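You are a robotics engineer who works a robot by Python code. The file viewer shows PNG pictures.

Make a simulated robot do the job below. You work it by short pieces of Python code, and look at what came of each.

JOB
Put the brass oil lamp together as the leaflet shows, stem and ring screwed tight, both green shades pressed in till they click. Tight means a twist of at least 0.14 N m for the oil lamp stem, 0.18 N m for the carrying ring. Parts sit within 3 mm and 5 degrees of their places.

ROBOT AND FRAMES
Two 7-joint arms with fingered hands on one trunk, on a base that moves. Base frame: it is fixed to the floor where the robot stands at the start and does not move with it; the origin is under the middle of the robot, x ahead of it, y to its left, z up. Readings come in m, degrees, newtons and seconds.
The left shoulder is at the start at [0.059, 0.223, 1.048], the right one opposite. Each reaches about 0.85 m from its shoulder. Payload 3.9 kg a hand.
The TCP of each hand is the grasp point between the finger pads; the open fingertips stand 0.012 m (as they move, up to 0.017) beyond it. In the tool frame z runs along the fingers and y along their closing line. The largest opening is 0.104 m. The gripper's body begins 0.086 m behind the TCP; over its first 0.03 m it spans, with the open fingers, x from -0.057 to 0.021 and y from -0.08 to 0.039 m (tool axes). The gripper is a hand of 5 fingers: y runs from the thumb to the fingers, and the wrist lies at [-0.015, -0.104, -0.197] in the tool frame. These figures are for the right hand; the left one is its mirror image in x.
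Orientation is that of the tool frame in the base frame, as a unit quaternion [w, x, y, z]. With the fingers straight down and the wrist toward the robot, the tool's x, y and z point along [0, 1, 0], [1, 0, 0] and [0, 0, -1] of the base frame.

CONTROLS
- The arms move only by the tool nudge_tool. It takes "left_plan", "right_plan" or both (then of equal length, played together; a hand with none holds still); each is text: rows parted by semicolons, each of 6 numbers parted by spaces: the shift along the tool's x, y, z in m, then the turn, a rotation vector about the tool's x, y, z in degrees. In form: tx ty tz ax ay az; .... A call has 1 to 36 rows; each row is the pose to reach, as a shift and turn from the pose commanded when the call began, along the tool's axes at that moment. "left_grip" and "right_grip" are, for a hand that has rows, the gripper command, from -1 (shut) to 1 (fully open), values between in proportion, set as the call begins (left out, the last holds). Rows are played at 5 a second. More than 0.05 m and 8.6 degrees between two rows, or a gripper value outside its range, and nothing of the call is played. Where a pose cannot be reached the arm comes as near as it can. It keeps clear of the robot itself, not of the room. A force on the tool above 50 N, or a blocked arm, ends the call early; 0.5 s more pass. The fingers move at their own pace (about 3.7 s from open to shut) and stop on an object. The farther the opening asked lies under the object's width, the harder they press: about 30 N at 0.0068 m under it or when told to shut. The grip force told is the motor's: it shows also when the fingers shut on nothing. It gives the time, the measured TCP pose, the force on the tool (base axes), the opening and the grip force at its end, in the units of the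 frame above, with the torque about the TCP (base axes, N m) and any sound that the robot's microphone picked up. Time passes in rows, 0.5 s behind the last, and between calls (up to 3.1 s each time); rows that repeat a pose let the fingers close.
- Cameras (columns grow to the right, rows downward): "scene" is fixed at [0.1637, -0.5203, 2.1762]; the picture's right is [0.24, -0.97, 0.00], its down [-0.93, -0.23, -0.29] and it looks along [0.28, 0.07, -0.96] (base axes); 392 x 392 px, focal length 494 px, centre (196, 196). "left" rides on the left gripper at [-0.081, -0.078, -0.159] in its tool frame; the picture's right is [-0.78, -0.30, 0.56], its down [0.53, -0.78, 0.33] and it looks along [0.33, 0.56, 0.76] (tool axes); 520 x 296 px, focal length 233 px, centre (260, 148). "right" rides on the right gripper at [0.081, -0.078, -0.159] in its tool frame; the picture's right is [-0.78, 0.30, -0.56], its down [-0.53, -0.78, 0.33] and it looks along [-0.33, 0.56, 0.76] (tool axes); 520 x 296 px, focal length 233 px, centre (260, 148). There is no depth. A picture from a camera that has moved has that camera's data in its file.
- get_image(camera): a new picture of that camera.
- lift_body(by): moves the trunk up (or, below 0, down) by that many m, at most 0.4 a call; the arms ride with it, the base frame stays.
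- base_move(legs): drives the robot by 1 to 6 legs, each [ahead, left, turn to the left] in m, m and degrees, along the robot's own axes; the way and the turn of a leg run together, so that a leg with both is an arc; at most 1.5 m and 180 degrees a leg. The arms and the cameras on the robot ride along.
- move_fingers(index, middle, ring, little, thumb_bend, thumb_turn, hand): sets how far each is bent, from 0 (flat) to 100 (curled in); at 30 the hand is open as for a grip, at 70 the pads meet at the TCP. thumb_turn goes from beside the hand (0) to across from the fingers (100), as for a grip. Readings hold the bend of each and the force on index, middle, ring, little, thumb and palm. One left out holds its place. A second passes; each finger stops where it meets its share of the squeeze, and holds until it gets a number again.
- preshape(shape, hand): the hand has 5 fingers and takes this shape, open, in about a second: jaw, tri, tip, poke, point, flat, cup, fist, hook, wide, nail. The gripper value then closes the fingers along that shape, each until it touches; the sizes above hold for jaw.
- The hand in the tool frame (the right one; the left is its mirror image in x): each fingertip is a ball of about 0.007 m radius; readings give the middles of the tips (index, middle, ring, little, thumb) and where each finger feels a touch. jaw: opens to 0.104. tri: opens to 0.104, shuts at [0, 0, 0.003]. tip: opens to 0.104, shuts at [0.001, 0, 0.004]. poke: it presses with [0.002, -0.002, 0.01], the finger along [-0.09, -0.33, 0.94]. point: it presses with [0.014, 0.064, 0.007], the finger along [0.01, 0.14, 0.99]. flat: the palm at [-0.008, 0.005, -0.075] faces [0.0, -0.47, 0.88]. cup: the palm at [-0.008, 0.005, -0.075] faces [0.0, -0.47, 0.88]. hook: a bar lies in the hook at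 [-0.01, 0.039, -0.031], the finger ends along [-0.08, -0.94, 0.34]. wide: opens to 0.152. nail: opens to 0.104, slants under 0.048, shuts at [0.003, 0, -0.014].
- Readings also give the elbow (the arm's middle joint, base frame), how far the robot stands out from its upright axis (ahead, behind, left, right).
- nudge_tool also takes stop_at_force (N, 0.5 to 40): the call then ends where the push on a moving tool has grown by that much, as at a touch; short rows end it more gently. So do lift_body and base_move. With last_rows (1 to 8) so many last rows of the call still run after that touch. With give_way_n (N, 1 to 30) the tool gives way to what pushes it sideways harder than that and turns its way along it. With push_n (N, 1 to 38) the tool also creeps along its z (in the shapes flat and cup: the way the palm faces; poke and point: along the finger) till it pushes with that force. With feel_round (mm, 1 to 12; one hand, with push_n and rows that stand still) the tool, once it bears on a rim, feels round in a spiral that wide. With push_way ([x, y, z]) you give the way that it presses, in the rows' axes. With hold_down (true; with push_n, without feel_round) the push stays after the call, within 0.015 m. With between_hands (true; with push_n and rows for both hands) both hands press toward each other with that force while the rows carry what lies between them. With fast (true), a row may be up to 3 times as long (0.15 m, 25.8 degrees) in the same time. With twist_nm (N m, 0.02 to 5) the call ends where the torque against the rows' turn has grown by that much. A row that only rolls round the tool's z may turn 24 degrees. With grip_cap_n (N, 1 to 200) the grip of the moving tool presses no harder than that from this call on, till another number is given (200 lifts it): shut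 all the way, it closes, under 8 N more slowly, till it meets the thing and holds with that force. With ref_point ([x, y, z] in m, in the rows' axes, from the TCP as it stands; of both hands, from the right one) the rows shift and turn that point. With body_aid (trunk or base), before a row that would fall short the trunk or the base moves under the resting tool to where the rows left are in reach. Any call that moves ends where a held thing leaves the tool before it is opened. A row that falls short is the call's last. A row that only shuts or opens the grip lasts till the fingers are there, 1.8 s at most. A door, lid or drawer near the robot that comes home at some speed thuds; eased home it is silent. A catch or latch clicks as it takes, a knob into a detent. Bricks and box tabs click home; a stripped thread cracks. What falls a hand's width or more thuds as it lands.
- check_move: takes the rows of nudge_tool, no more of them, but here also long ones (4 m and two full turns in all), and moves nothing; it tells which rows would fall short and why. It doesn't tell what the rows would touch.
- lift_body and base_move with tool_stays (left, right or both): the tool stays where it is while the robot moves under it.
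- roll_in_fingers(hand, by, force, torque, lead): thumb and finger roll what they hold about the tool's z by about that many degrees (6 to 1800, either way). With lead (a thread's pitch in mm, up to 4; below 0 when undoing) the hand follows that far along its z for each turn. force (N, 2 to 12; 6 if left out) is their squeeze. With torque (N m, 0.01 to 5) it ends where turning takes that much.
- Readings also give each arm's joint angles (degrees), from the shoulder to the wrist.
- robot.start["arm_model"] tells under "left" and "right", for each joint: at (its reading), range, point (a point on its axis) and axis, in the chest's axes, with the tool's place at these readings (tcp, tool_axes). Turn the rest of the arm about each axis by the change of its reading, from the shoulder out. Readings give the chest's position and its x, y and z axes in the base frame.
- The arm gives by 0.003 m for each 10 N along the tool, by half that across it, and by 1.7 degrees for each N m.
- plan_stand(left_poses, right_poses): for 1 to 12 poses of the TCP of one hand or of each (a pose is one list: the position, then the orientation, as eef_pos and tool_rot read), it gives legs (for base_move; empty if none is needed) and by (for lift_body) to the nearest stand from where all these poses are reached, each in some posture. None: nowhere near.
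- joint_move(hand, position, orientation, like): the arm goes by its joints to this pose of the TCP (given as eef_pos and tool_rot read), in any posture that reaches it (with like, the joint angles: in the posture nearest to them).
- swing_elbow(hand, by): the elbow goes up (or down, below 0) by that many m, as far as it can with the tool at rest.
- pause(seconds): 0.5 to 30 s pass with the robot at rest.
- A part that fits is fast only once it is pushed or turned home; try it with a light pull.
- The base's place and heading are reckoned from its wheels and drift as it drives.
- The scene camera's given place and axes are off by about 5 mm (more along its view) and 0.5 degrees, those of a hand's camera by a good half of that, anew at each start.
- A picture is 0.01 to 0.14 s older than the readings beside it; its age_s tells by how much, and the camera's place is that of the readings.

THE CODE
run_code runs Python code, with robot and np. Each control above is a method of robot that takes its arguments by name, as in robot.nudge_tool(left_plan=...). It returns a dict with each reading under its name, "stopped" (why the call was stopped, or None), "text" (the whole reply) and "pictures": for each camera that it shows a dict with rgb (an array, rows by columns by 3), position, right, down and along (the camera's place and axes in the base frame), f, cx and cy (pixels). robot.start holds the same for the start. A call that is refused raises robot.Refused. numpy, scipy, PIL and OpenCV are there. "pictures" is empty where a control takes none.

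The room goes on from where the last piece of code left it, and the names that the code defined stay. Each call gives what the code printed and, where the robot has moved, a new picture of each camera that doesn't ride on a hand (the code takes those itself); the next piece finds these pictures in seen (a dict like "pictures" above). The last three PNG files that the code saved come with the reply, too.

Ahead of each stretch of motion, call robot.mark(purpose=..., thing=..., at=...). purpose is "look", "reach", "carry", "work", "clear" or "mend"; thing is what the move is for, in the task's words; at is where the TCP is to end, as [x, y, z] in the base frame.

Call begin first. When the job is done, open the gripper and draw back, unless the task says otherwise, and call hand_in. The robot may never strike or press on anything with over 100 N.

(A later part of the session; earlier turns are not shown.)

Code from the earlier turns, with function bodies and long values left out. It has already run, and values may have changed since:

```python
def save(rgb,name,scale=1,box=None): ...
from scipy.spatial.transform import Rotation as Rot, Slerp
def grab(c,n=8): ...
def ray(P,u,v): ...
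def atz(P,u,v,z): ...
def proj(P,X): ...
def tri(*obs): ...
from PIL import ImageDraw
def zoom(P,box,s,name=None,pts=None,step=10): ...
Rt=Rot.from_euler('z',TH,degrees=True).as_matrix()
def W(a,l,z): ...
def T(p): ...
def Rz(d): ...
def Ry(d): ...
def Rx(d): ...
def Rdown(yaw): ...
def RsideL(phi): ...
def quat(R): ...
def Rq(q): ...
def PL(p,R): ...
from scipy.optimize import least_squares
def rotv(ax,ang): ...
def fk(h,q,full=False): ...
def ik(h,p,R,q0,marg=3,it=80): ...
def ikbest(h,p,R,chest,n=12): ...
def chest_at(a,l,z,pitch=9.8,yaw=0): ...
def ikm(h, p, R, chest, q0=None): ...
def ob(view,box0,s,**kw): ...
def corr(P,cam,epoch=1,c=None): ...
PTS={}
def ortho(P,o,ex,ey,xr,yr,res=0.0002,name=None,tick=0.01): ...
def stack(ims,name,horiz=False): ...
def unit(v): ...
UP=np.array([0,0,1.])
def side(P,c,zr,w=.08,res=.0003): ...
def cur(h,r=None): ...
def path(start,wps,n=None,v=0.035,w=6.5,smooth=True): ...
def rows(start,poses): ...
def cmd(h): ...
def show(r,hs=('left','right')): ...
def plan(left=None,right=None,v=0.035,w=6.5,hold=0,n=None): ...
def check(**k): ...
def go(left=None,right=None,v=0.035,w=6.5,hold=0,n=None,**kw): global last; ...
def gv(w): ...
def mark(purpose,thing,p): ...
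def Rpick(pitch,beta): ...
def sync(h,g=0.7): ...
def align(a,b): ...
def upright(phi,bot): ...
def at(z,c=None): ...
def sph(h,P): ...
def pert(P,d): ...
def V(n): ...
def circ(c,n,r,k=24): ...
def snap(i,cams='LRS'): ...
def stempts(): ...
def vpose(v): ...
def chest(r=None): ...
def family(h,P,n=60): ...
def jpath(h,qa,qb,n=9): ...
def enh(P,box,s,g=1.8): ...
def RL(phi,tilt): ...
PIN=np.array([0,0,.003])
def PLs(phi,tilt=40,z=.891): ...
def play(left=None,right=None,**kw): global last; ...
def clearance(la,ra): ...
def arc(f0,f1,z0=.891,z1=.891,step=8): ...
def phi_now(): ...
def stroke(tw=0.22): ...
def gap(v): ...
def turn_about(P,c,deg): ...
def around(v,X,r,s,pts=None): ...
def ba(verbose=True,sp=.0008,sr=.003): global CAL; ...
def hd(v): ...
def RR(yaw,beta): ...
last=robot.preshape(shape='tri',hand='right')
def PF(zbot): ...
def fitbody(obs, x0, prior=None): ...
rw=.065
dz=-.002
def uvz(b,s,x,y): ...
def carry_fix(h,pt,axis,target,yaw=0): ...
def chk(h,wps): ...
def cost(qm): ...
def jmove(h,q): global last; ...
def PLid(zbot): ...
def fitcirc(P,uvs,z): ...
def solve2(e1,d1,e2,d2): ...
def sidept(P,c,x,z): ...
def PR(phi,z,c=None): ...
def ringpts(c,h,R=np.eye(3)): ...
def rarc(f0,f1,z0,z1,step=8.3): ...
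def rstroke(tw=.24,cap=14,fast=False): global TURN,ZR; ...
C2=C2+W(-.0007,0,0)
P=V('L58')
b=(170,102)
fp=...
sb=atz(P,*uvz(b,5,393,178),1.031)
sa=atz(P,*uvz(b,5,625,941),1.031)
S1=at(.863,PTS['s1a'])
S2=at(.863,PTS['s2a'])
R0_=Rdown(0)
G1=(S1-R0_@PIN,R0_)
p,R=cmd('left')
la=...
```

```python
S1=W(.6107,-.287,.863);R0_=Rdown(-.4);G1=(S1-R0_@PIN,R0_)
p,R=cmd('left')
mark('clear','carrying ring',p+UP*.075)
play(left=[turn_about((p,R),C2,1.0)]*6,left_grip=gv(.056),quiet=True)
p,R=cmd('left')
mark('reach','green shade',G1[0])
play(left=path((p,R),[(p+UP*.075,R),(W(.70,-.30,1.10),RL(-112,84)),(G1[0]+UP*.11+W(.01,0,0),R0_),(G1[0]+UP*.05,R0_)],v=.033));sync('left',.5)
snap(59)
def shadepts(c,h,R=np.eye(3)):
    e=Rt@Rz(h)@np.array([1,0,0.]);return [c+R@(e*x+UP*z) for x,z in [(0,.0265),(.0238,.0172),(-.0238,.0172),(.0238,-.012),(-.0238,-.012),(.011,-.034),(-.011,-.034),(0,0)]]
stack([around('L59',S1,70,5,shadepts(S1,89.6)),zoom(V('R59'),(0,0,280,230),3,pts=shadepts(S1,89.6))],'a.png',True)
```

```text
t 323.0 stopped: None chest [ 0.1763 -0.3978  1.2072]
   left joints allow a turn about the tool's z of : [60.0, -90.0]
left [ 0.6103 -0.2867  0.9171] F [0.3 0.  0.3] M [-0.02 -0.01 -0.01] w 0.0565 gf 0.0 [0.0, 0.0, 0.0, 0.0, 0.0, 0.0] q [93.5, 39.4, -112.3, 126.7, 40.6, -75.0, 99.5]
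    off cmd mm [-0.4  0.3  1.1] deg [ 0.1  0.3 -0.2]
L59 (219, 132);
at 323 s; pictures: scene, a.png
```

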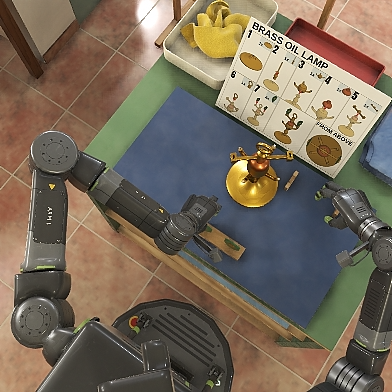

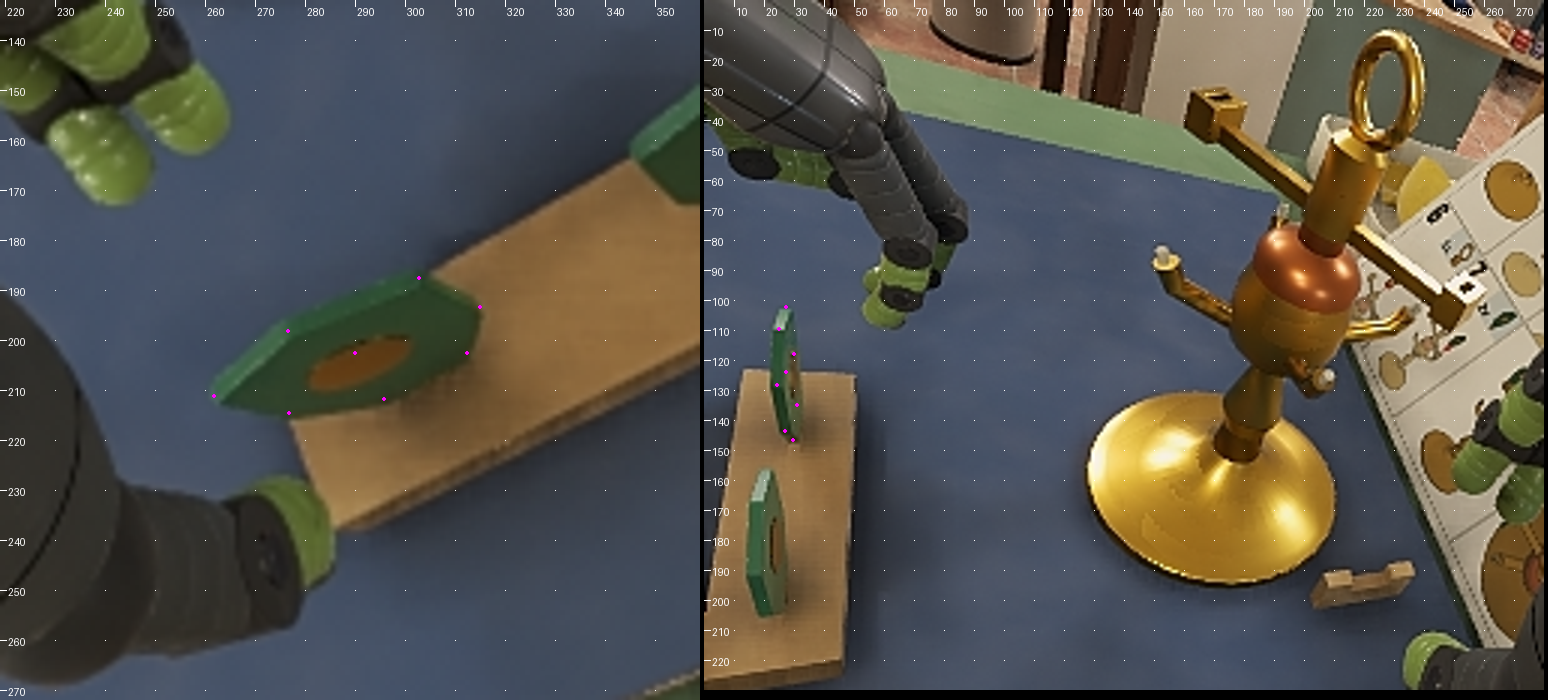

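```python
go(left=[G1],v=.014,left_grip=gv(.024));sync('left',.4)
play(left=[G1]*5,left_grip=-1,grip_cap_n=24);print(last['left_fingertips'])
snap(60,'LR')
stack([around('L60',S1,70,5,shadepts(S1,89.6)),zoom(V('R60'),(0,60,100,200),5,pts=shadepts(S1,89.6))],'a.png',True)
```

```text
t 324.4 stopped: None chest [ 0.1739 -0.398   1.2076]
   left joints allow a turn about the tool's z of : [60.0, -90.0]
left [ 0.6103 -0.2882  0.8652] F [ 0.2 -0.6 -0.2] M [-0.01  0.04 -0.04] w 0.0226 gf 0.1 [0.0, 0.1, 0.1, 0.0, 0.0, 0.0] q [86.7, 37.5, -115.4, 122.8, 31.7, -73.2, 103.2]
    off cmd mm [-0.4 -1.2 -0.8] deg [-0.  -0.3  0.3]
t 325.9 stopped: None chest [ 0.174  -0.3982  1.2076]
   left_mean force : [0.04, -0.05, -0.04]
   left_touch : [[-0.008, 0.0038, 0.0039], [0.0135, 0.002, 0.0036], None, None, [0.0008, -0.0011, 0.0015]]
   right_mean force : [-0.13, 0.03, -0.03]
   left joints allow a turn about the tool's z of : [60.0, -90.0]
left [ 0.6104 -0.2884  0.8652] F [ 0.3 -1.7  0.3] M [-0.08  0.   -0.03] w 0.0018 gf 24.6 [12.4, 10.5, 0.0, 0.1, 22.5, 0.0] q [86.7, 37.5, -115.4, 122.8, 31.6, -73.2, 103.2]
    off cmd mm [-0.3 -1.4 -0.8] deg [-0.2 -0.3  0.3]
[[-0.0085, 0.0077, 0.0035], [0.0127, 0.0052, 0.003], [0.0252, -0.0068, -0.0578], [0.0353, -0.0073, -0.0637], [0.0006, -0.0054, 0.002]]
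L60 (189, 124);
at 326 s; pictures: scene, a.png
```

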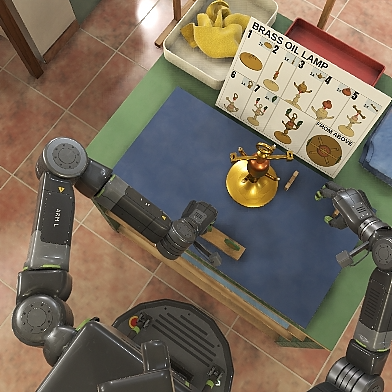

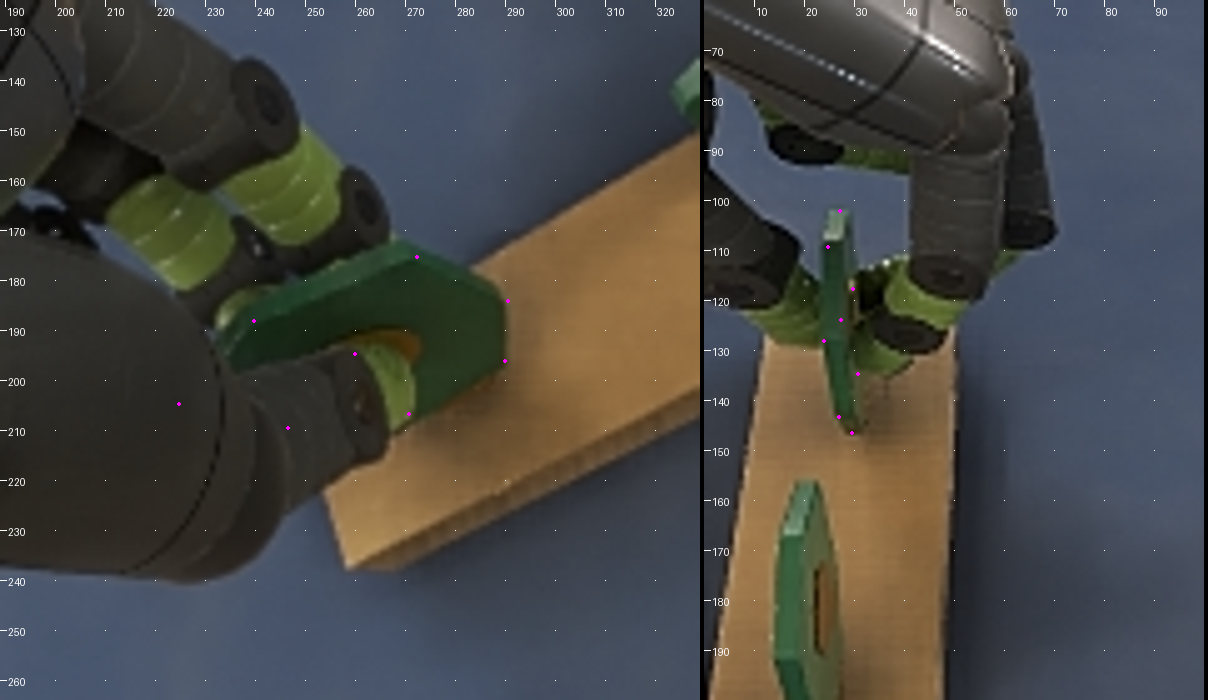

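```python
BH=125.4
def slotpos(sgn,z=1.031): return at(z,C2)+sgn*.07*(Rt@Rz(BH)@np.array([1,0,0.]))
mark('carry','green shade',slotpos(-1,1.085))
p,R=cmd('left')
play(left=[(p+UP*x,R) for x in (.003,.009,.018,.03,.04)],stop_at_force=12)
snap(61,'LR')
stack([around('L61',S1+UP*.04,70,5,shadepts(S1+UP*.04,89.6)),zoom(V('R61'),(0,60,100,200),5,pts=shadepts(S1+UP*.04,89.6)),side(V('R61'),S1,(.82,.95),.03,.00019)],'a.png',True)
```

```text
t 328.1 stopped: None chest [ 0.1739 -0.3981  1.2074]
   left_touch : [[-0.0036, 0.0031, 0.0031], [0.0058, 0.0021, 0.0017], None, None, [0.0009, -0.0014, 0.0028]]
   left joints allow a turn about the tool's z of : [60.0, -90.0]
left [ 0.6112 -0.2858  0.9057] F [ 0.   0.5 -1.2] M [ 0.    0.   -0.06] w 0.0001 gf 23.7 [16.6, 11.7, 0.0, 0.0, 23.9, 0.1] q [92.1, 39.1, -113.4, 126.1, 37.9, -74.8, 101.1]
    off cmd mm [ 0.5  1.2 -0.3] deg [-0.  -0.3  0.3]
L61 (193, 124);
at 328 s; pictures: scene, a.png
```

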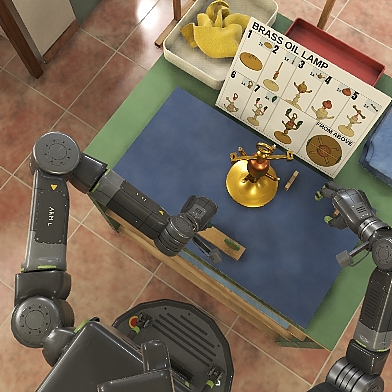

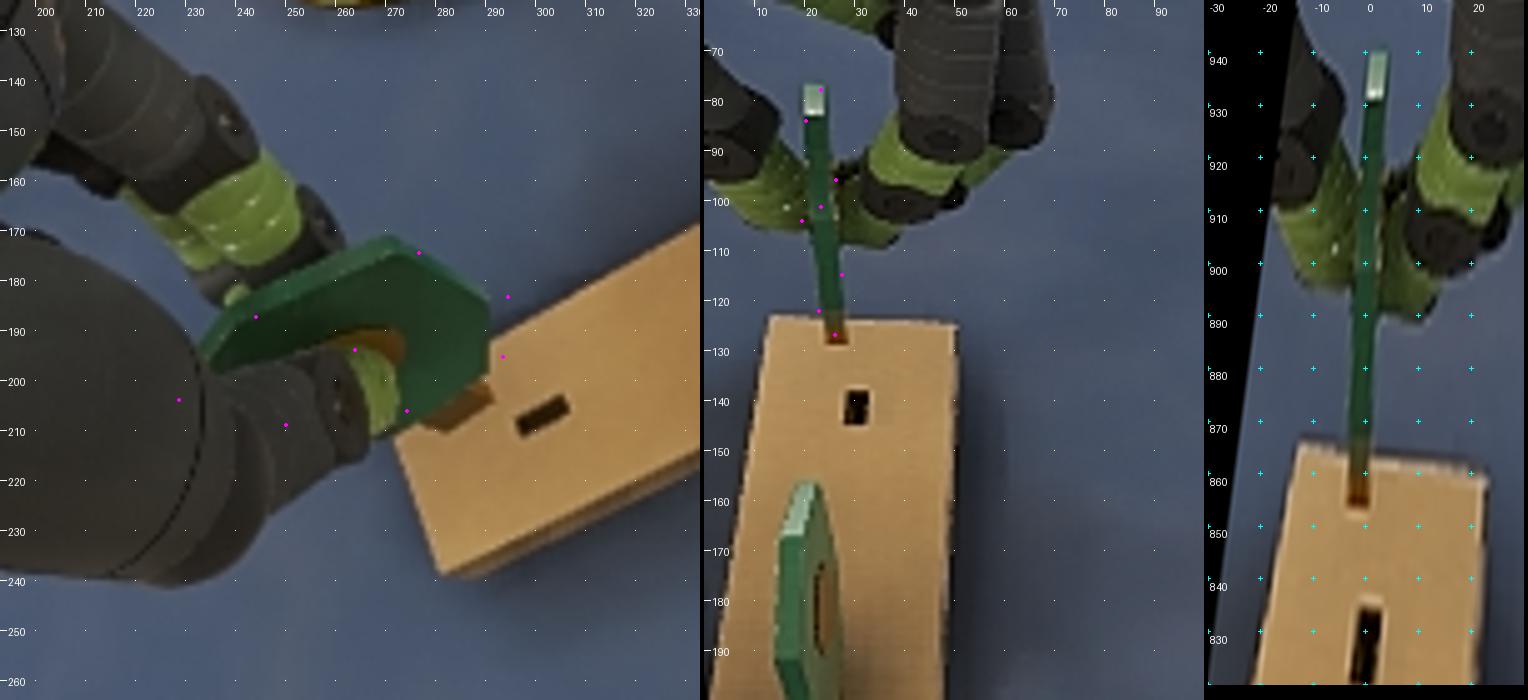

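```python
Rs=Rdown(BH-180);Es=(slotpos(-1,1.086)-Rs@np.array([.0015,0,.003]),Rs)
wp=[(W(.67,-.32,1.10),Rdown(-25)),(W(.76,-.355,1.165),Rdown(-45)),(at(1.155,Es[0])+W(-.01,0,0),Rs),(at(1.12,Es[0]),Rs),Es]
la=path(cmd('left'),wp);print(chk('left',la+[(Es[0]-UP*.025,Rs)]),clearance(la,[cmd('right')]))
play(left=la);sync('left',.4);snap(62)
stack([zoom(V('L62'),(220,160,330,250),9),side(V('R62'),slotpos(-1),(1.0,1.125),.035,.00015)],'a.png',True)
around('R62',slotpos(-1,1.07),55,8).save('b.png')
```

```text
every row is in reach [0.208 0.189 0.173 0.158 0.142 0.13  0.118 0.104 0.093 0.081 0.072 0.065 0.058 0.047 0.04 ]
t 331.6 stopped: None chest [ 0.1755 -0.3982  1.2071]
   left_touch : [[-0.0094, 0.001, 0.0032], [0.0078, 0.0029, 0.0038], None, None, [0.0005, -0.002, 0.0024]]
   left joints allow a turn about the tool's z of : [20.0, -110.0]
left [ 0.8458 -0.3816  1.0881] F [ 0.   0.2 -0.7] M [-0.04 -0.01  0.  ] w 0.0001 gf 24.1 [8.1, 13.7, 0.1, 0.0, 21.8, 0.0] q [97.8, 12.1, -87.2, 46.9, 104.7, -62.5, -21.4]
    off cmd mm [ 1.5  0.6 -0.9] deg [-0.  -0.2  0.1]
R62 (212, 17);
at 332 s; pictures: scene, a.png, b.png
```

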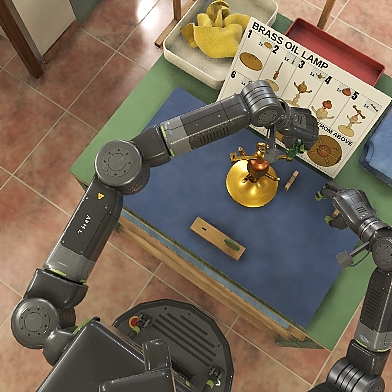

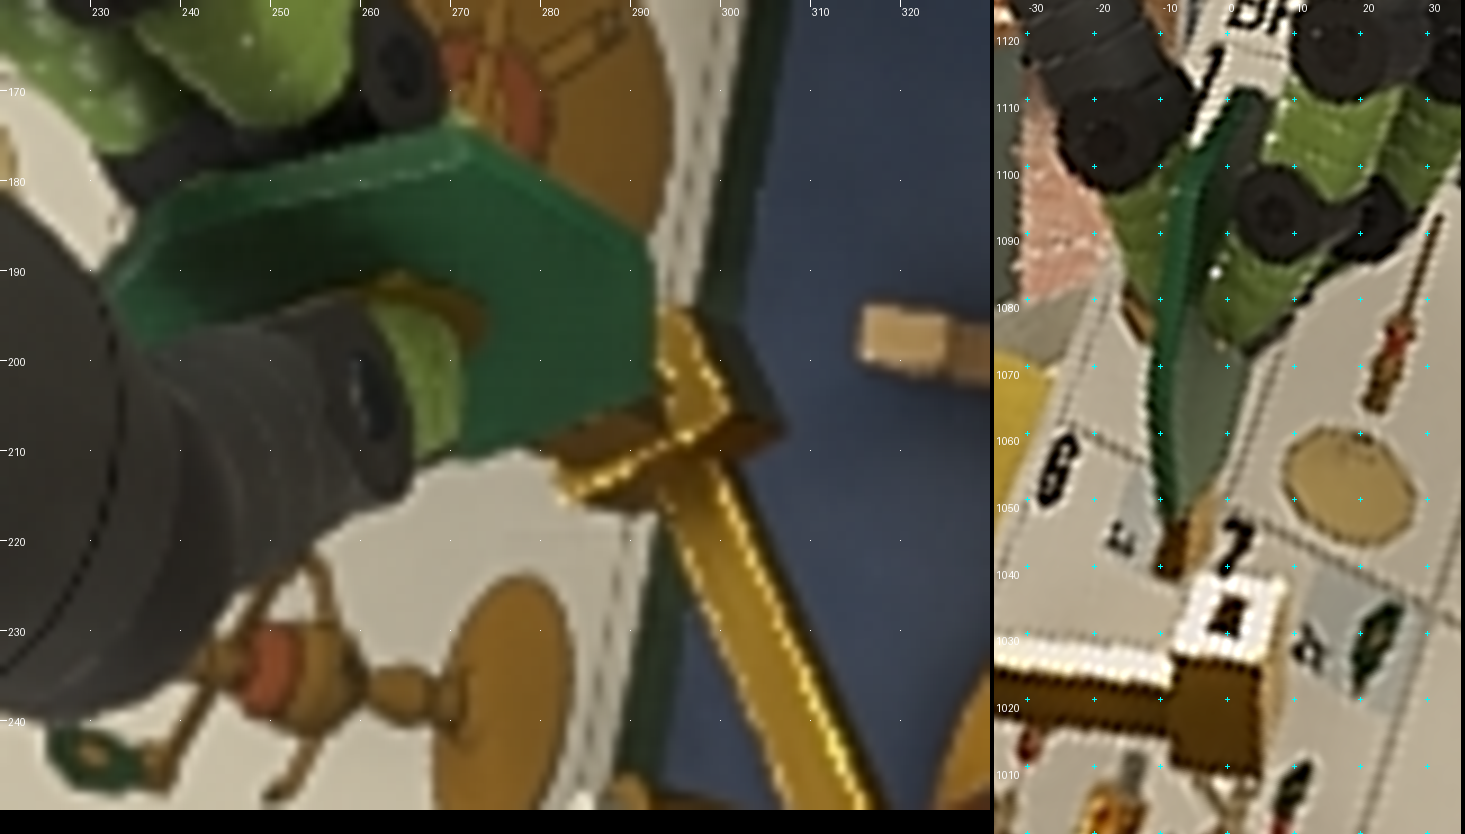

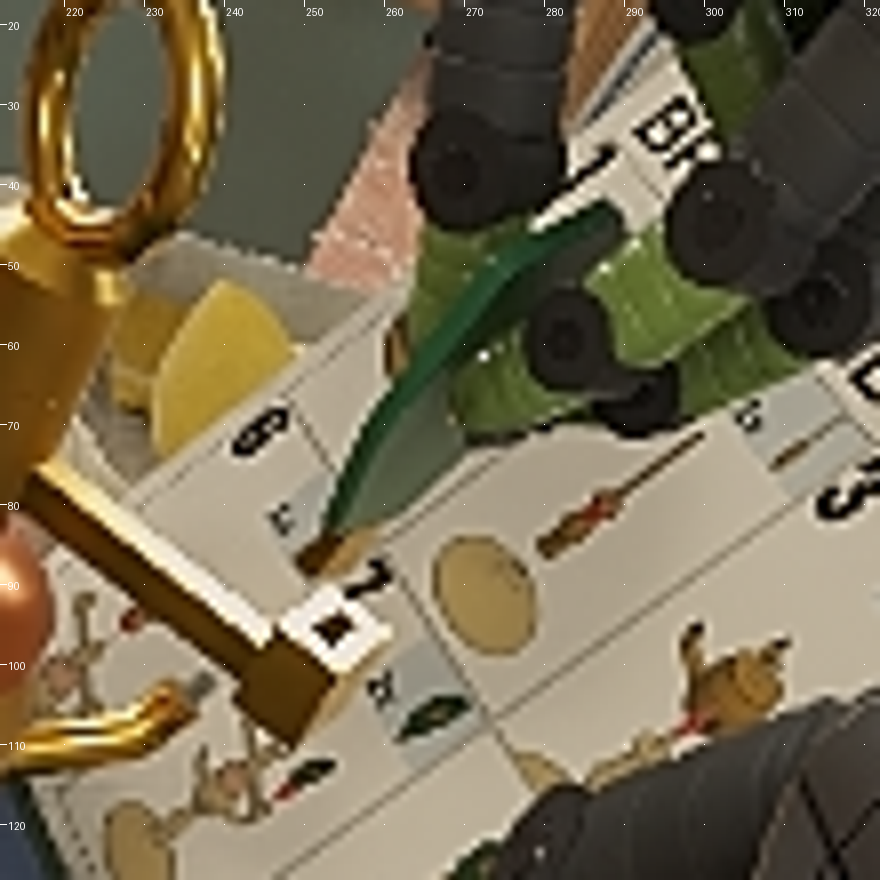

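```python
def fitshade(PL_,bl,sl,PR_,br,sr,oL,oR,c0,h0):
    def mp(k,zt):
        x,z={'a':(0,.0265),'t':(-.0238,.0172),'m':(-.0238,-.012),'b':(-.011,-.034),'B':(.011,-.034),'k':(-.007,zt),'K':(.007,zt),'T':(.0238,.0172),'M':(.0238,-.012)}[k[0]];return (x,.002 if k[1]=='+' else -.002,z)
    out={}
    for zt in (-.043,-.044,-.045,-.046):
        obs=[(PL_,mp(k,zt),uvz(bl,sl,*v)) for k,v in oL.items()]+[(PR_,mp(k,zt),uvz(br,sr,*v)) for k,v in oR.items()]
        out[zt]=fitbody(obs,(c0,h0));p,R=out[zt];print('   tab',zt,T(p+R@[0,0,zt]),'rms',np.sqrt(np.mean([(proj(v,p+R@np.array(m))-uv)**2 for v,m,uv in obs])).round(2))
    return out
oL={'t+':(470,163),'t-':(455,124),'a+':(193,212),'a-':(175,181),'m+':(655,262),'m-':(645,235),'b+':(661,390),'B+':(472,459),'k+':(674,425),'K+':(573,468)}
oR={'t+':(500,252),'t-':(523,266),'a-':(621,212),'a+':(600,199),'m+':(380,400),'m-':(402,413),'b-':(342,540),'k+':(296,560),'k-':(316,575)}
o=fitshade(V('L62'),(220,160),9,V('R62'),(212,17),8,oL,oR,slotpos(-1,1.086),35.4)
hx,hy=.0111,.0066
kp,kR=fitbody([(V('L62'),m,uvz((220,160),9,*u)) for m,u in [((-hx,-hy,0),(690,305)),((-hx,hy,0),(731,412)),((hx,hy,0),(568,502))]]+[(V('R62'),m,uvz((212,17),8,*u)) for m,u in [((-hx,hy,0),(272,625)),((-hx,-hy,0),(338,680)),((hx,-hy,0),(392,632)),((0,0,0),(333,629))]],(slotpos(-1),35.4),prior=.005)
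print(T(slotpos(-1)))
```

```text
fit [ 0.8436 -0.3825  1.0866] heading 27.54 tilt [ 5.61 -5.81] res px 3.26
   tab -0.043 [ 0.8394 -0.3782  1.044 ] rms 1.21
fit [ 0.8436 -0.3826  1.0868] heading 27.46 tilt [ 5.3  -5.86] res px 3.28
   tab -0.044 [ 0.8395 -0.3781  1.0432] rms 1.18
fit [ 0.8436 -0.3826  1.087 ] heading 27.39 tilt [ 4.98 -5.91] res px 3.29
   tab -0.045 [ 0.8397 -0.3779  1.0424] rms 1.17
fit [ 0.8436 -0.3826  1.0872] heading 27.32 tilt [ 4.66 -5.96] res px 3.3
   tab -0.046 [ 0.8399 -0.3778  1.0416] rms 1.19
fit [ 0.8449 -0.3816  1.0322] heading 35.75 tilt [-0.05 -0.03] res px 0.67
[ 0.8456 -0.3813  1.031 ]
at 332 s; pictures: none, as the robot has not moved
```

```python
OUT=[(0,.0265),(.0238,.0172),(.0238,-.012),(.011,-.034),(.007,-.034),(.007,-.044),(-.007,-.044),(-.007,-.034),(-.011,-.034),(-.0238,-.012),(-.0238,.0172),(0,.0265)]
def wire(P,box,s,polys,g=1.5):
    im=enh(P,box,s,g);d=ImageDraw.Draw(im)
    for col,pl in polys:
        uv=(proj(P,np.array(pl))-box[:2])*s;d.line([tuple(x) for x in uv],fill=col)
    return im
def shadewire(p,R): return [(c,[p+R@[x,y,z] for x,z in OUT]) for c,y in (('magenta',.002),('cyan',-.002))]
sp_,sR=o[-.044]
stack([wire(V('L62'),(220,165,310,225),10,shadewire(sp_,sR),2),wire(V('R62'),(238,35,300,112),11,shadewire(sp_,sR))],'a.png',True)
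stack([wire(V('L59'),(250,175,330,225),10,shadewire(S1,Rt@Rz(89.6)),2),wire(V('R38'),(95,0,175,90),9,shadewire(S2,Rt@Rz(89.6)),2)],'b.png',True)
```

```text
at 332 s; pictures: a.png, b.png
```

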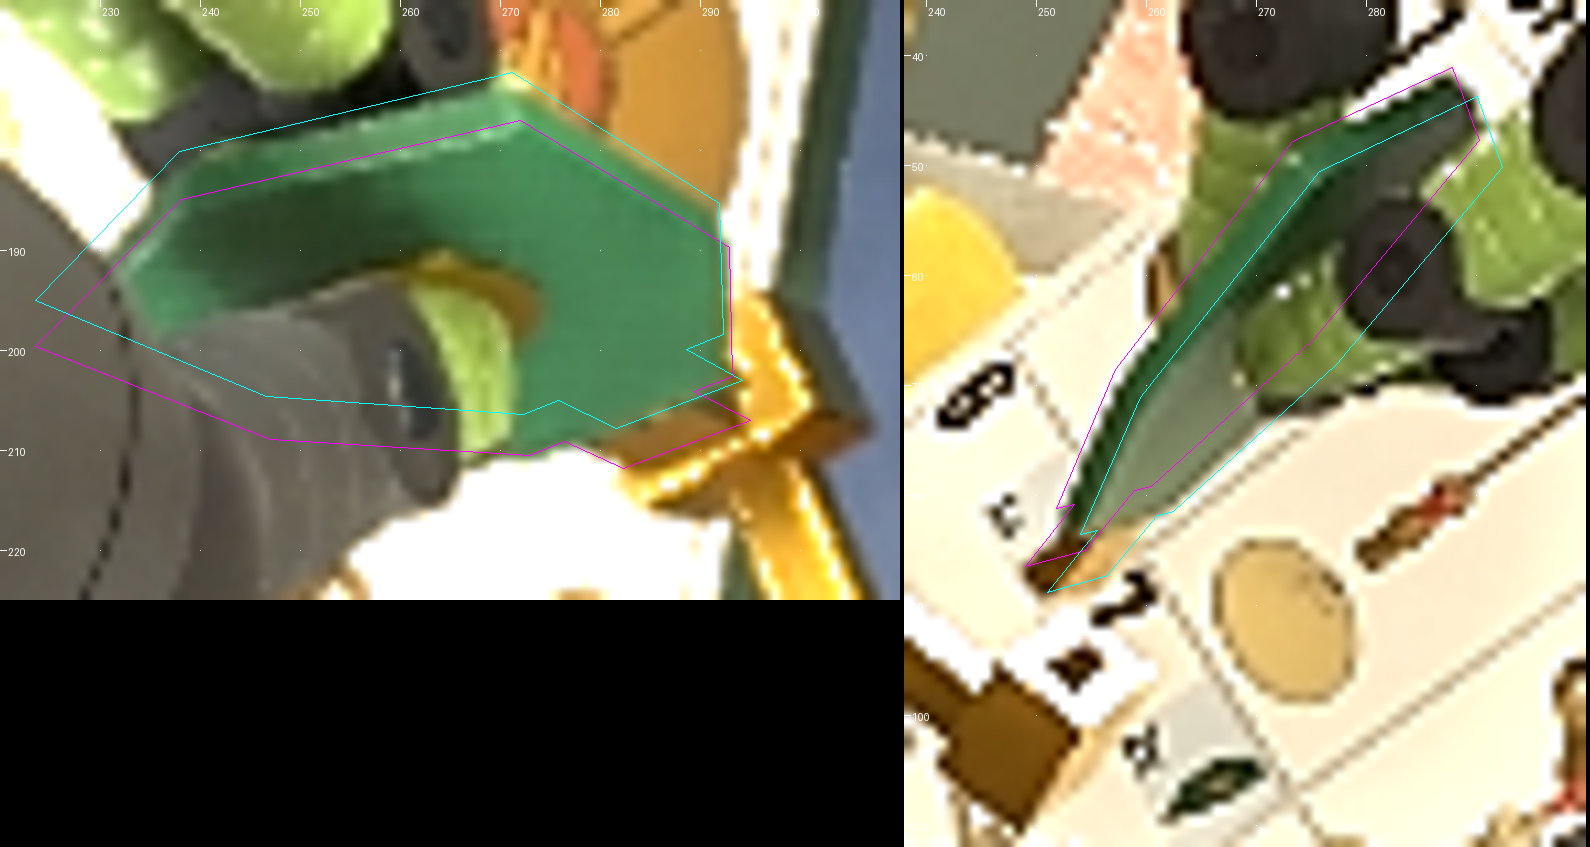

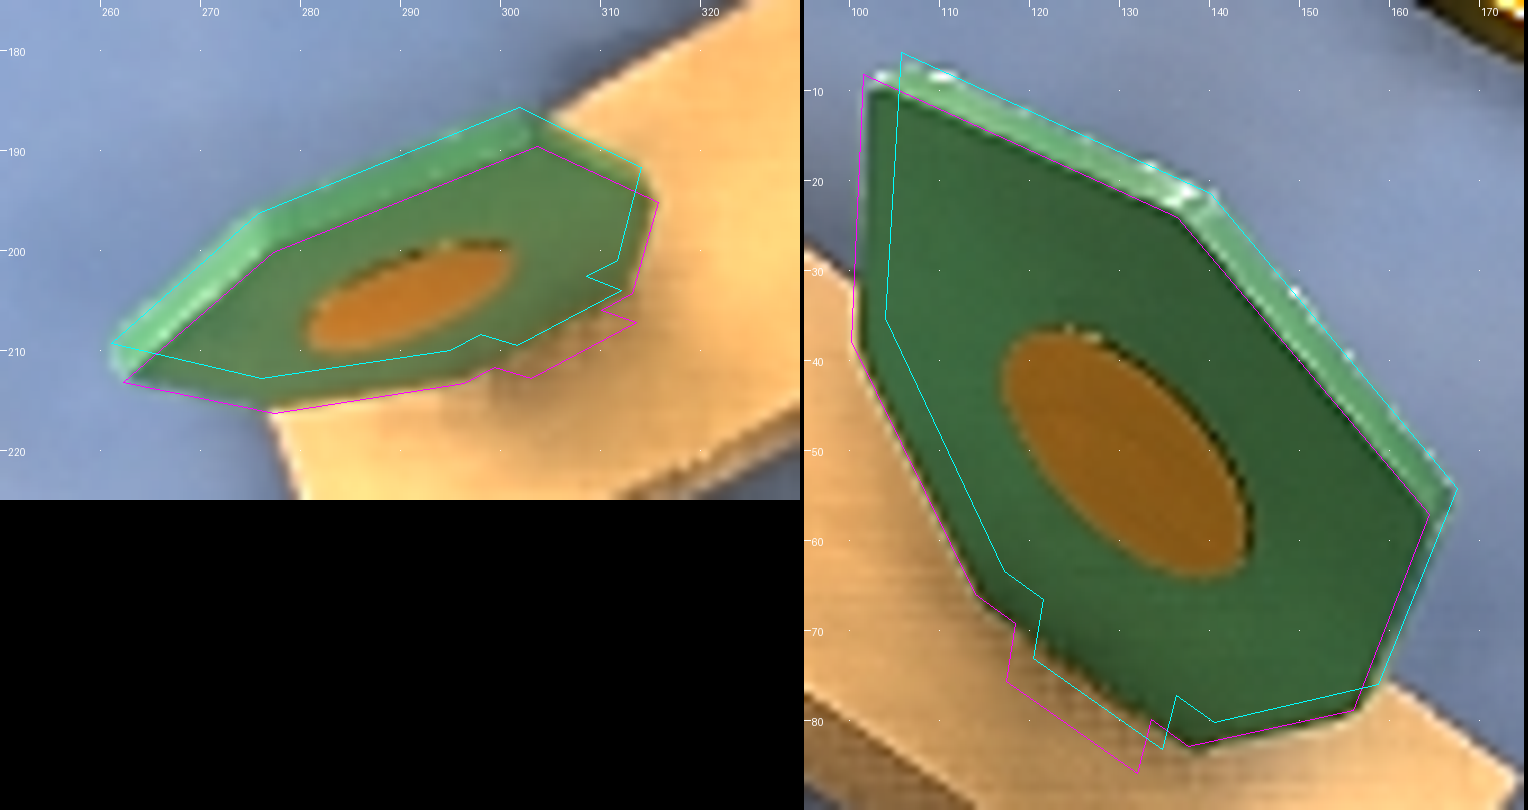

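```python
SH={'a':(0,.0265),'t':(-.0238,.0172),'m':(-.0238,-.012),'b':(-.011,-.034),'B':(.011,-.034),'T':(.0238,.0172),'M':(.0238,-.012)}
def joint(views,c0,k0,h0,zt0=None):
    # views: [(P,box,scale,shade obs,socket obs)], the second view may shift a little
    def un(x): return x[:3],Rot.from_rotvec([x[4],x[5],0]).as_matrix()@Rt@Rz(np.degrees(x[3])),x[6:9],Rt@Rz(np.degrees(x[9]))
    def res(x,det=False):
        p,R,kp,kR=un(x);zt=x[13];o=[x[10:13]/.001,[(x[9]-np.radians(h0))/.01,(zt-(zt0 or -.045))/(.0003 if zt0 else .002),(x[8]-1.0315)/.001]];dd={}
        for i,(P,b,s,os_,ok) in enumerate(views):
            sh=x[10:13]*i
            for k,u in os_.items():
                xx,zz={**SH,'k':(-.007,zt),'K':(.007,zt)}[k[0]];e=proj(P,p+sh+R@[xx,{'+':.002,'-':-.002,'0':0}[k[1]],zz])-uvz(b,s,*u);o.append(e/.5);dd[(i,k)]=e.round(1).tolist()
            for m,u in ok:
                e=proj(P,kp+sh+kR@np.array(m))-uvz(b,s,*u);o.append(e/.5);dd[(i,m)]=e.round(1).tolist()
        return dd if det else np.concatenate(o)
    s=least_squares(res,np.r_[c0,np.radians(h0),0,0,k0,np.radians(h0),0,0,0,-.045],loss='soft_l1',f_scale=1.5,x_scale=[.001]*3+[.02]*3+[.001]*3+[.02]+[.001]*4)
    p,R,kp,kR=un(s.x);tab=p+R@[0,0,s.x[13]];sd=np.sqrt(np.diag(np.linalg.inv(s.jac.T@s.jac)))
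    print('heading',round(hd(R[:,0]),1),'socket',round(hd(kR[:,0]),1),T(kp),'lean (len,thick)',np.degrees(kR.T@R[:,2])[:2].round(1),'sd',np.degrees(sd[3:6]).round(1),'tab off mm',(kR.T@(tab-kp)*1000).round(1),'zt',s.x[13].round(4),'shift',(s.x[10:13]*1000).round(1))
    print({k:v for k,v in res(s.x,True).items() if np.abs(v).max()>.8})
    return p,R,tab,kp,kR
kL=[((-hx,-hy,0),(690,305)),((-hx,hy,0),(731,412)),((hx,hy,0),(568,502))];kR_=[((-hx,hy,0),(272,625)),((-hx,-hy,0),(338,680)),((hx,-hy,0),(392,632)),((0,0,0),(333,629))]
oL['t+']=(468,160);oL['a+']=(180,215);oL['a-']=(172,180)
oR2={k:v for k,v in oR.items() if k[0]!='a'}
sp_,sR,tab,kp,kR=joint([(V('L62'),(220,160),9,oL,kL),(V('R62'),(212,17),8,oR2,kR_)],slotpos(-1,1.086),slotpos(-1),35.4)
stack([wire(V('L62'),(220,165,310,225),10,shadewire(sp_,sR),2),wire(V('R62'),(238,35,300,112),11,shadewire(sp_,sR))],'a.png',True)
```

```text
heading 26.3 socket 35.4 [ 0.8452 -0.3815  1.0304] lean (len,thick) [ 1.  -8.4] sd [0.8 0.4 0.4] tab off mm [-2.   5.9 10.2] zt -0.0451 shift [ 0.4 -0.2  2.2]
{(0, 't-'): [0.7, -1.1], (0, 'a+'): [-1.6, 0.8], (0, 'a-'): [-0.9, -0.0], (0, 'm+'): [-0.0, 1.2], (1, 'm+'): [-1.1, 1.2], (1, 'm-'): [-1.7, 2.2], (1, 'b-'): [0.2, -1.2]}
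at 332 s; pictures: a.png
```

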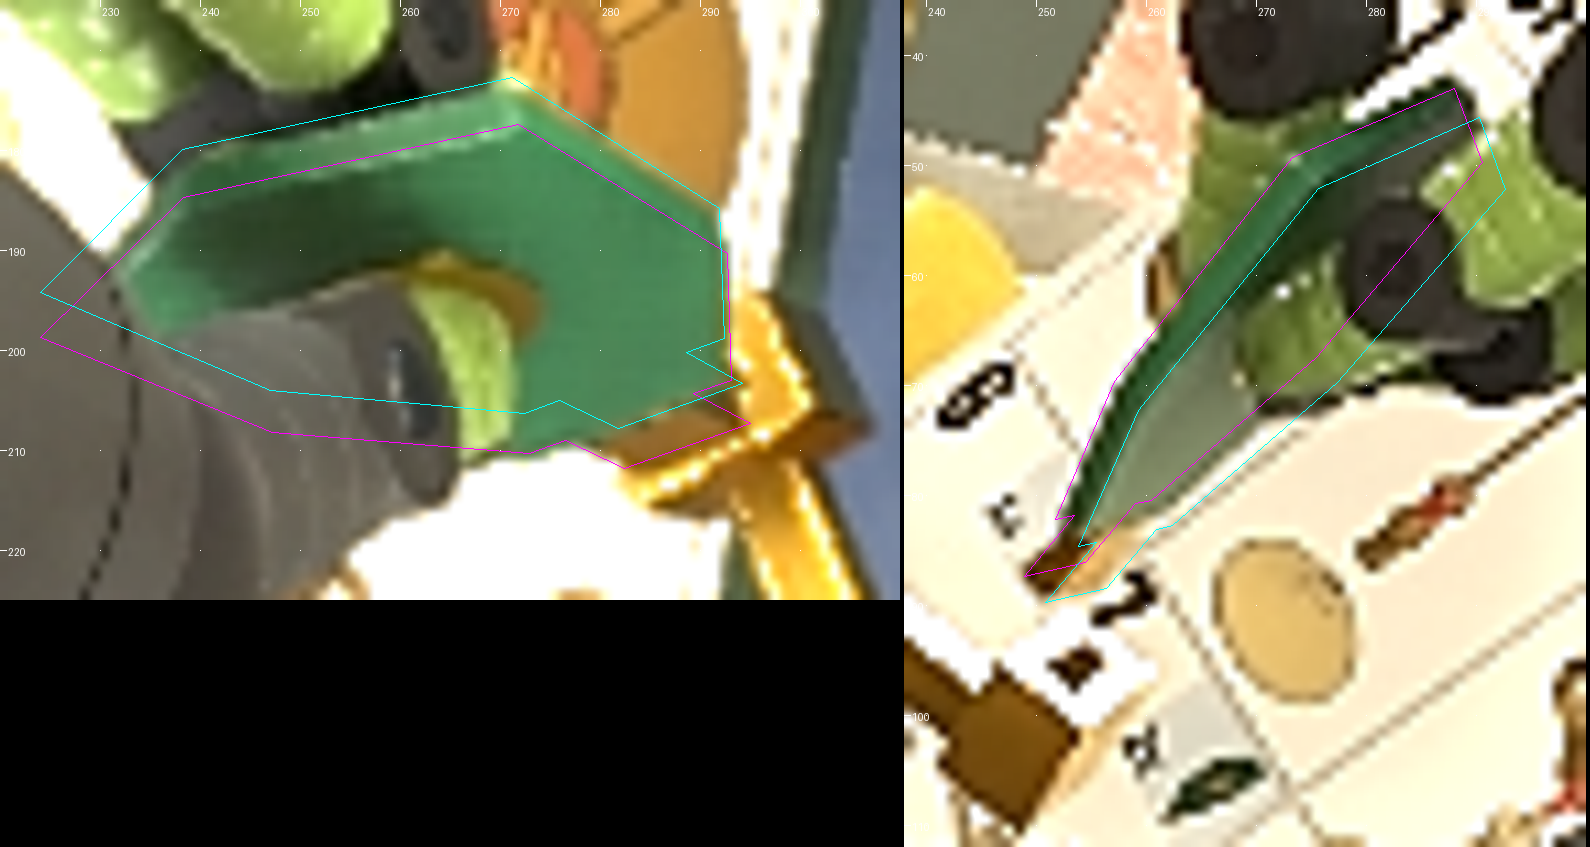

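```python
def joint(views,c0,k0,h0,zt0=None,quiet=False):
    def un(x): return x[:3],Rot.from_rotvec([x[4],x[5],0]).as_matrix()@Rt@Rz(np.degrees(x[3])),x[6:9],Rt@Rz(np.degrees(x[9]))
    def res(x,det=False):
        p,R,kp,kR=un(x);zt=x[13];o=[x[10:13]/.001,[(x[9]-np.radians(h0))/.01,(zt-(zt0 or -.045))/(.0004 if zt0 else .002),(x[8]-1.0315)/.001]];dd={}
        for i,(P,cor,edg,ok) in enumerate(views):
            sh=x[10:13]*i
            def pt(k):
                xx,zz={**SH,'k':(-.007,zt),'K':(.007,zt),'j':(-.007,-.034),'J':(.007,-.034)}[k[0]];return proj(P,p+sh+R@[xx,{'+':.002,'-':-.002,'0':0}[k[1]],zz])
            for k,u in cor.items(): e=pt(k)-u;o.append(e/.6);dd[(i,k)]=e.round(1).tolist()
            for k,us in edg.items():
                A,B=pt(k[:2]),pt(k[2:]);n=unit([B[1]-A[1],A[0]-B[0]]);e=(np.array(us)-A)@n;o.append(e/.4);dd[(i,k)]=e.round(1).tolist()
            for m,u in ok: e=proj(P,kp+sh+kR@np.array(m))-u;o.append(e/.5);dd[(i,m)]=e.round(1).tolist()
        return dd if det else np.concatenate(o)
    s=least_squares(res,np.r_[c0,np.radians(h0),0,0,k0,np.radians(h0),0,0,0,-.045],loss='soft_l1',f_scale=1.5,x_scale=[.001]*3+[.02]*3+[.001]*3+[.02]+[.001]*4)
    p,R,kp,kR=un(s.x);tab=p+R@[0,0,s.x[13]];sd=np.sqrt(np.diag(np.linalg.inv(s.jac.T@s.jac)))
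    print('heading',round(hd(R[:,0]),1),'socket',round(hd(kR[:,0]),1),T(kp),'lean (len,thick)',np.degrees(kR.T@R[:,2])[:2].round(1),'sd',np.degrees(sd[3:6]).round(1),'tab off mm',(kR.T@(tab-kp)*1000).round(1),'zt',s.x[13].round(4),'shift',(s.x[10:13]*1000).round(1))
    print({k:v for k,v in res(s.x,True).items() if np.abs(v).max()>.8})
    return p,R,tab,kp,kR,s.x[10:13]
def pack(P,b,s,x0,cor,edg,ok):
    f=lambda u:uvz(b,s,u[0]-x0,u[1])
    return P,{k:f(u) for k,u in cor.items()},{k:[f(u) for u in us] for k,us in edg.items()},[(m,f(u)) for m,u in ok]
vl=pack(V('L62'),(220,165),10,0,{'t-':(507,85),'B+':(525,459),'k+':(749,422),'K+':(632,469)},{'a-t-':[(230,141),(350,113),(480,88)],'a+t+':[(270,183),(380,158),(490,132)],'t-m-':[(560,110),(650,165),(700,197)],'m+b+':[(731,290),(733,350)],'b+B+':[(720,386),(620,425)],'a-T-':[(150,200),(115,245)]},[])
vl=vl[:3]+([(m,uvz((220,160),9,*u)) for m,u in kL],)
vr=pack(V('R62'),(238,35),11,904,{'k+':(1027,570),'k-':(1052,595),'K-':(1100,572),'t-':(1322,175)},{'a+t+':[(1340,128),(1420,86)],'t+m+':[(1170,310),(1135,355)],'m+b+':[(1100,420),(1070,495)],'m-b-':[(1122,440),(1095,505)],'B-M-':[(1150,515),(1245,435)]},[])
vr=vr[:3]+([(m,uvz((212,17),8,*u)) for m,u in kR_],)
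sp_,sR,tab,kp,kR,sh=joint([vl,vr],slotpos(-1,1.086),slotpos(-1),35.4)
stack([wire(V('L62'),(220,165,310,225),10,shadewire(sp_,sR),2),wire(V('R62'),(238,35,300,112),11,shadewire(sp_+sh,sR))],'a.png',True)
```

```text
heading 28.7 socket 35.4 [ 0.8453 -0.3816  1.0311] lean (len,thick) [ 1.3 -8. ] sd [0.6 0.3 0.5] tab off mm [-2.1  6.3 10.6] zt -0.0441 shift [0.5 0.4 0.9]
{(1, 'B-M-'): [1.0, 0.5]}
at 332 s; pictures: a.png
```

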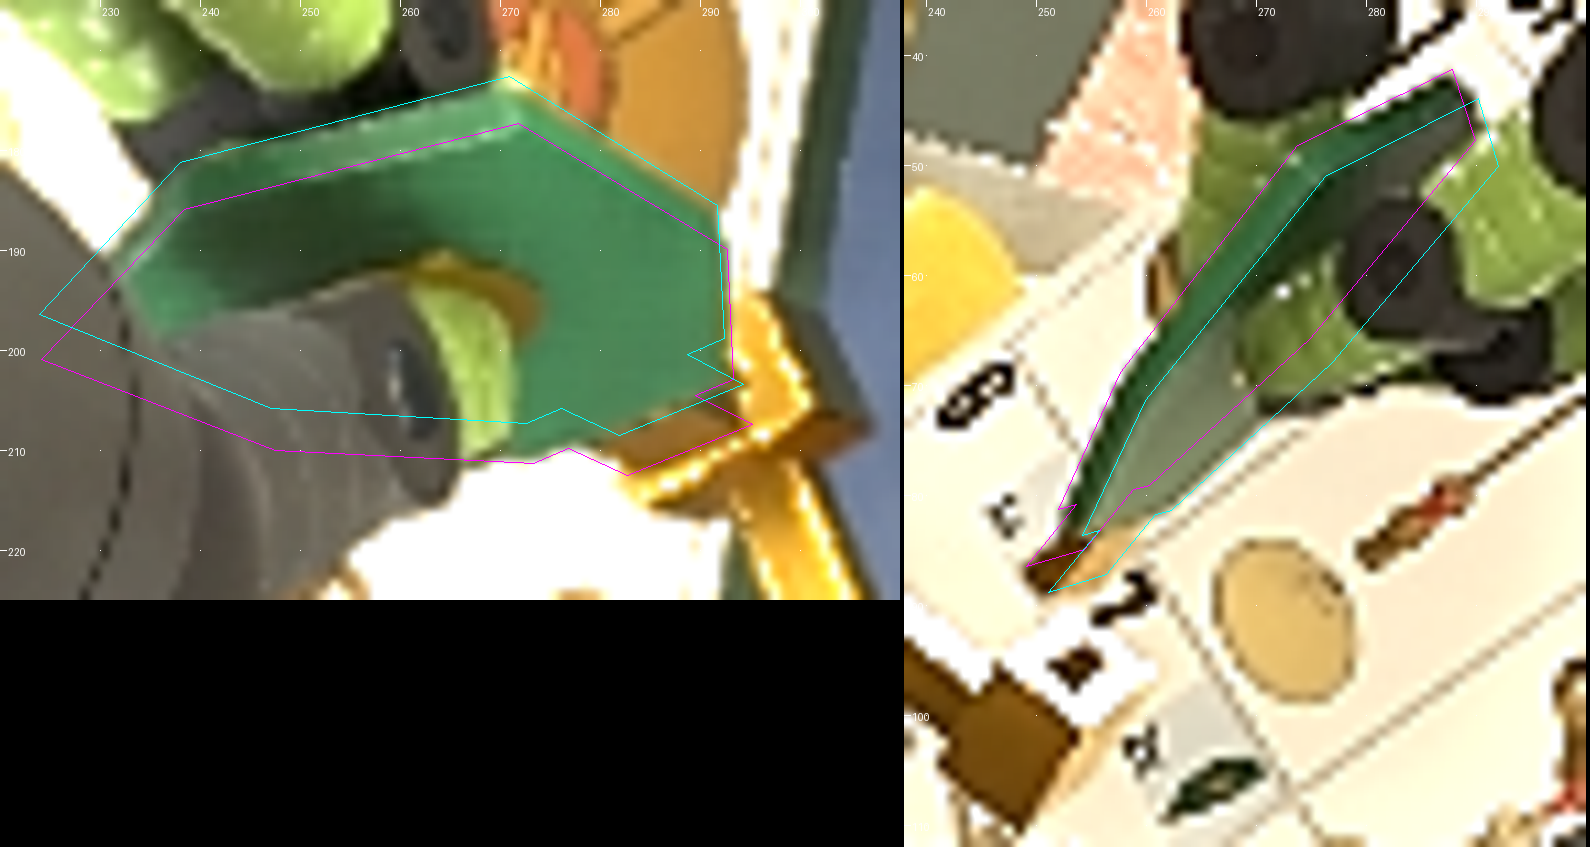

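```python
P1=carry_fix('left',tab,sR[:,2],kp+UP*.003,yaw=6.2)
mark('carry','green shade',P1[0]-UP*.013)
go(left=[P1],w=4,v=.005);sync('left',.2);snap(63,'LR')
ideal=shadewire(kp+UP*.047,kR)
stack([wire(V('L63'),(220,165,310,225),10,ideal,2),wire(V('R63'),(238,35,300,112),11,ideal)],'a.png',True)
stack([enh(V('L63'),(220,165,310,225),10,2),enh(V('R63'),(238,35,300,112),11,1.3)],'b.png',True)
```

```text
t 332.7 stopped: None chest [ 0.1751 -0.3979  1.2074]
   left_touch : [[-0.0089, 0.0021, 0.0025], [0.0081, 0.0017, 0.0031], None, None, [-0.0003, -0.0022, 0.003]]
   left joints allow a turn about the tool's z of : [40.0, -110.0]
left [ 0.8456 -0.3805  1.0824] F [-0.7 -0.6 -0.5] M [-0.01  0.01  0.  ] w 0.0001 gf 24.0 [9.7, 12.5, 0.0, 0.1, 22.4, 0.0] q [97.9, 19.6, -91.8, 61.5, 99.9, -48.7, -8.2]
    off cmd mm [0.  0.6 0.9] deg [ 0.2  0.2 -0.2]
at 333 s; pictures: scene, a.png, b.png
```

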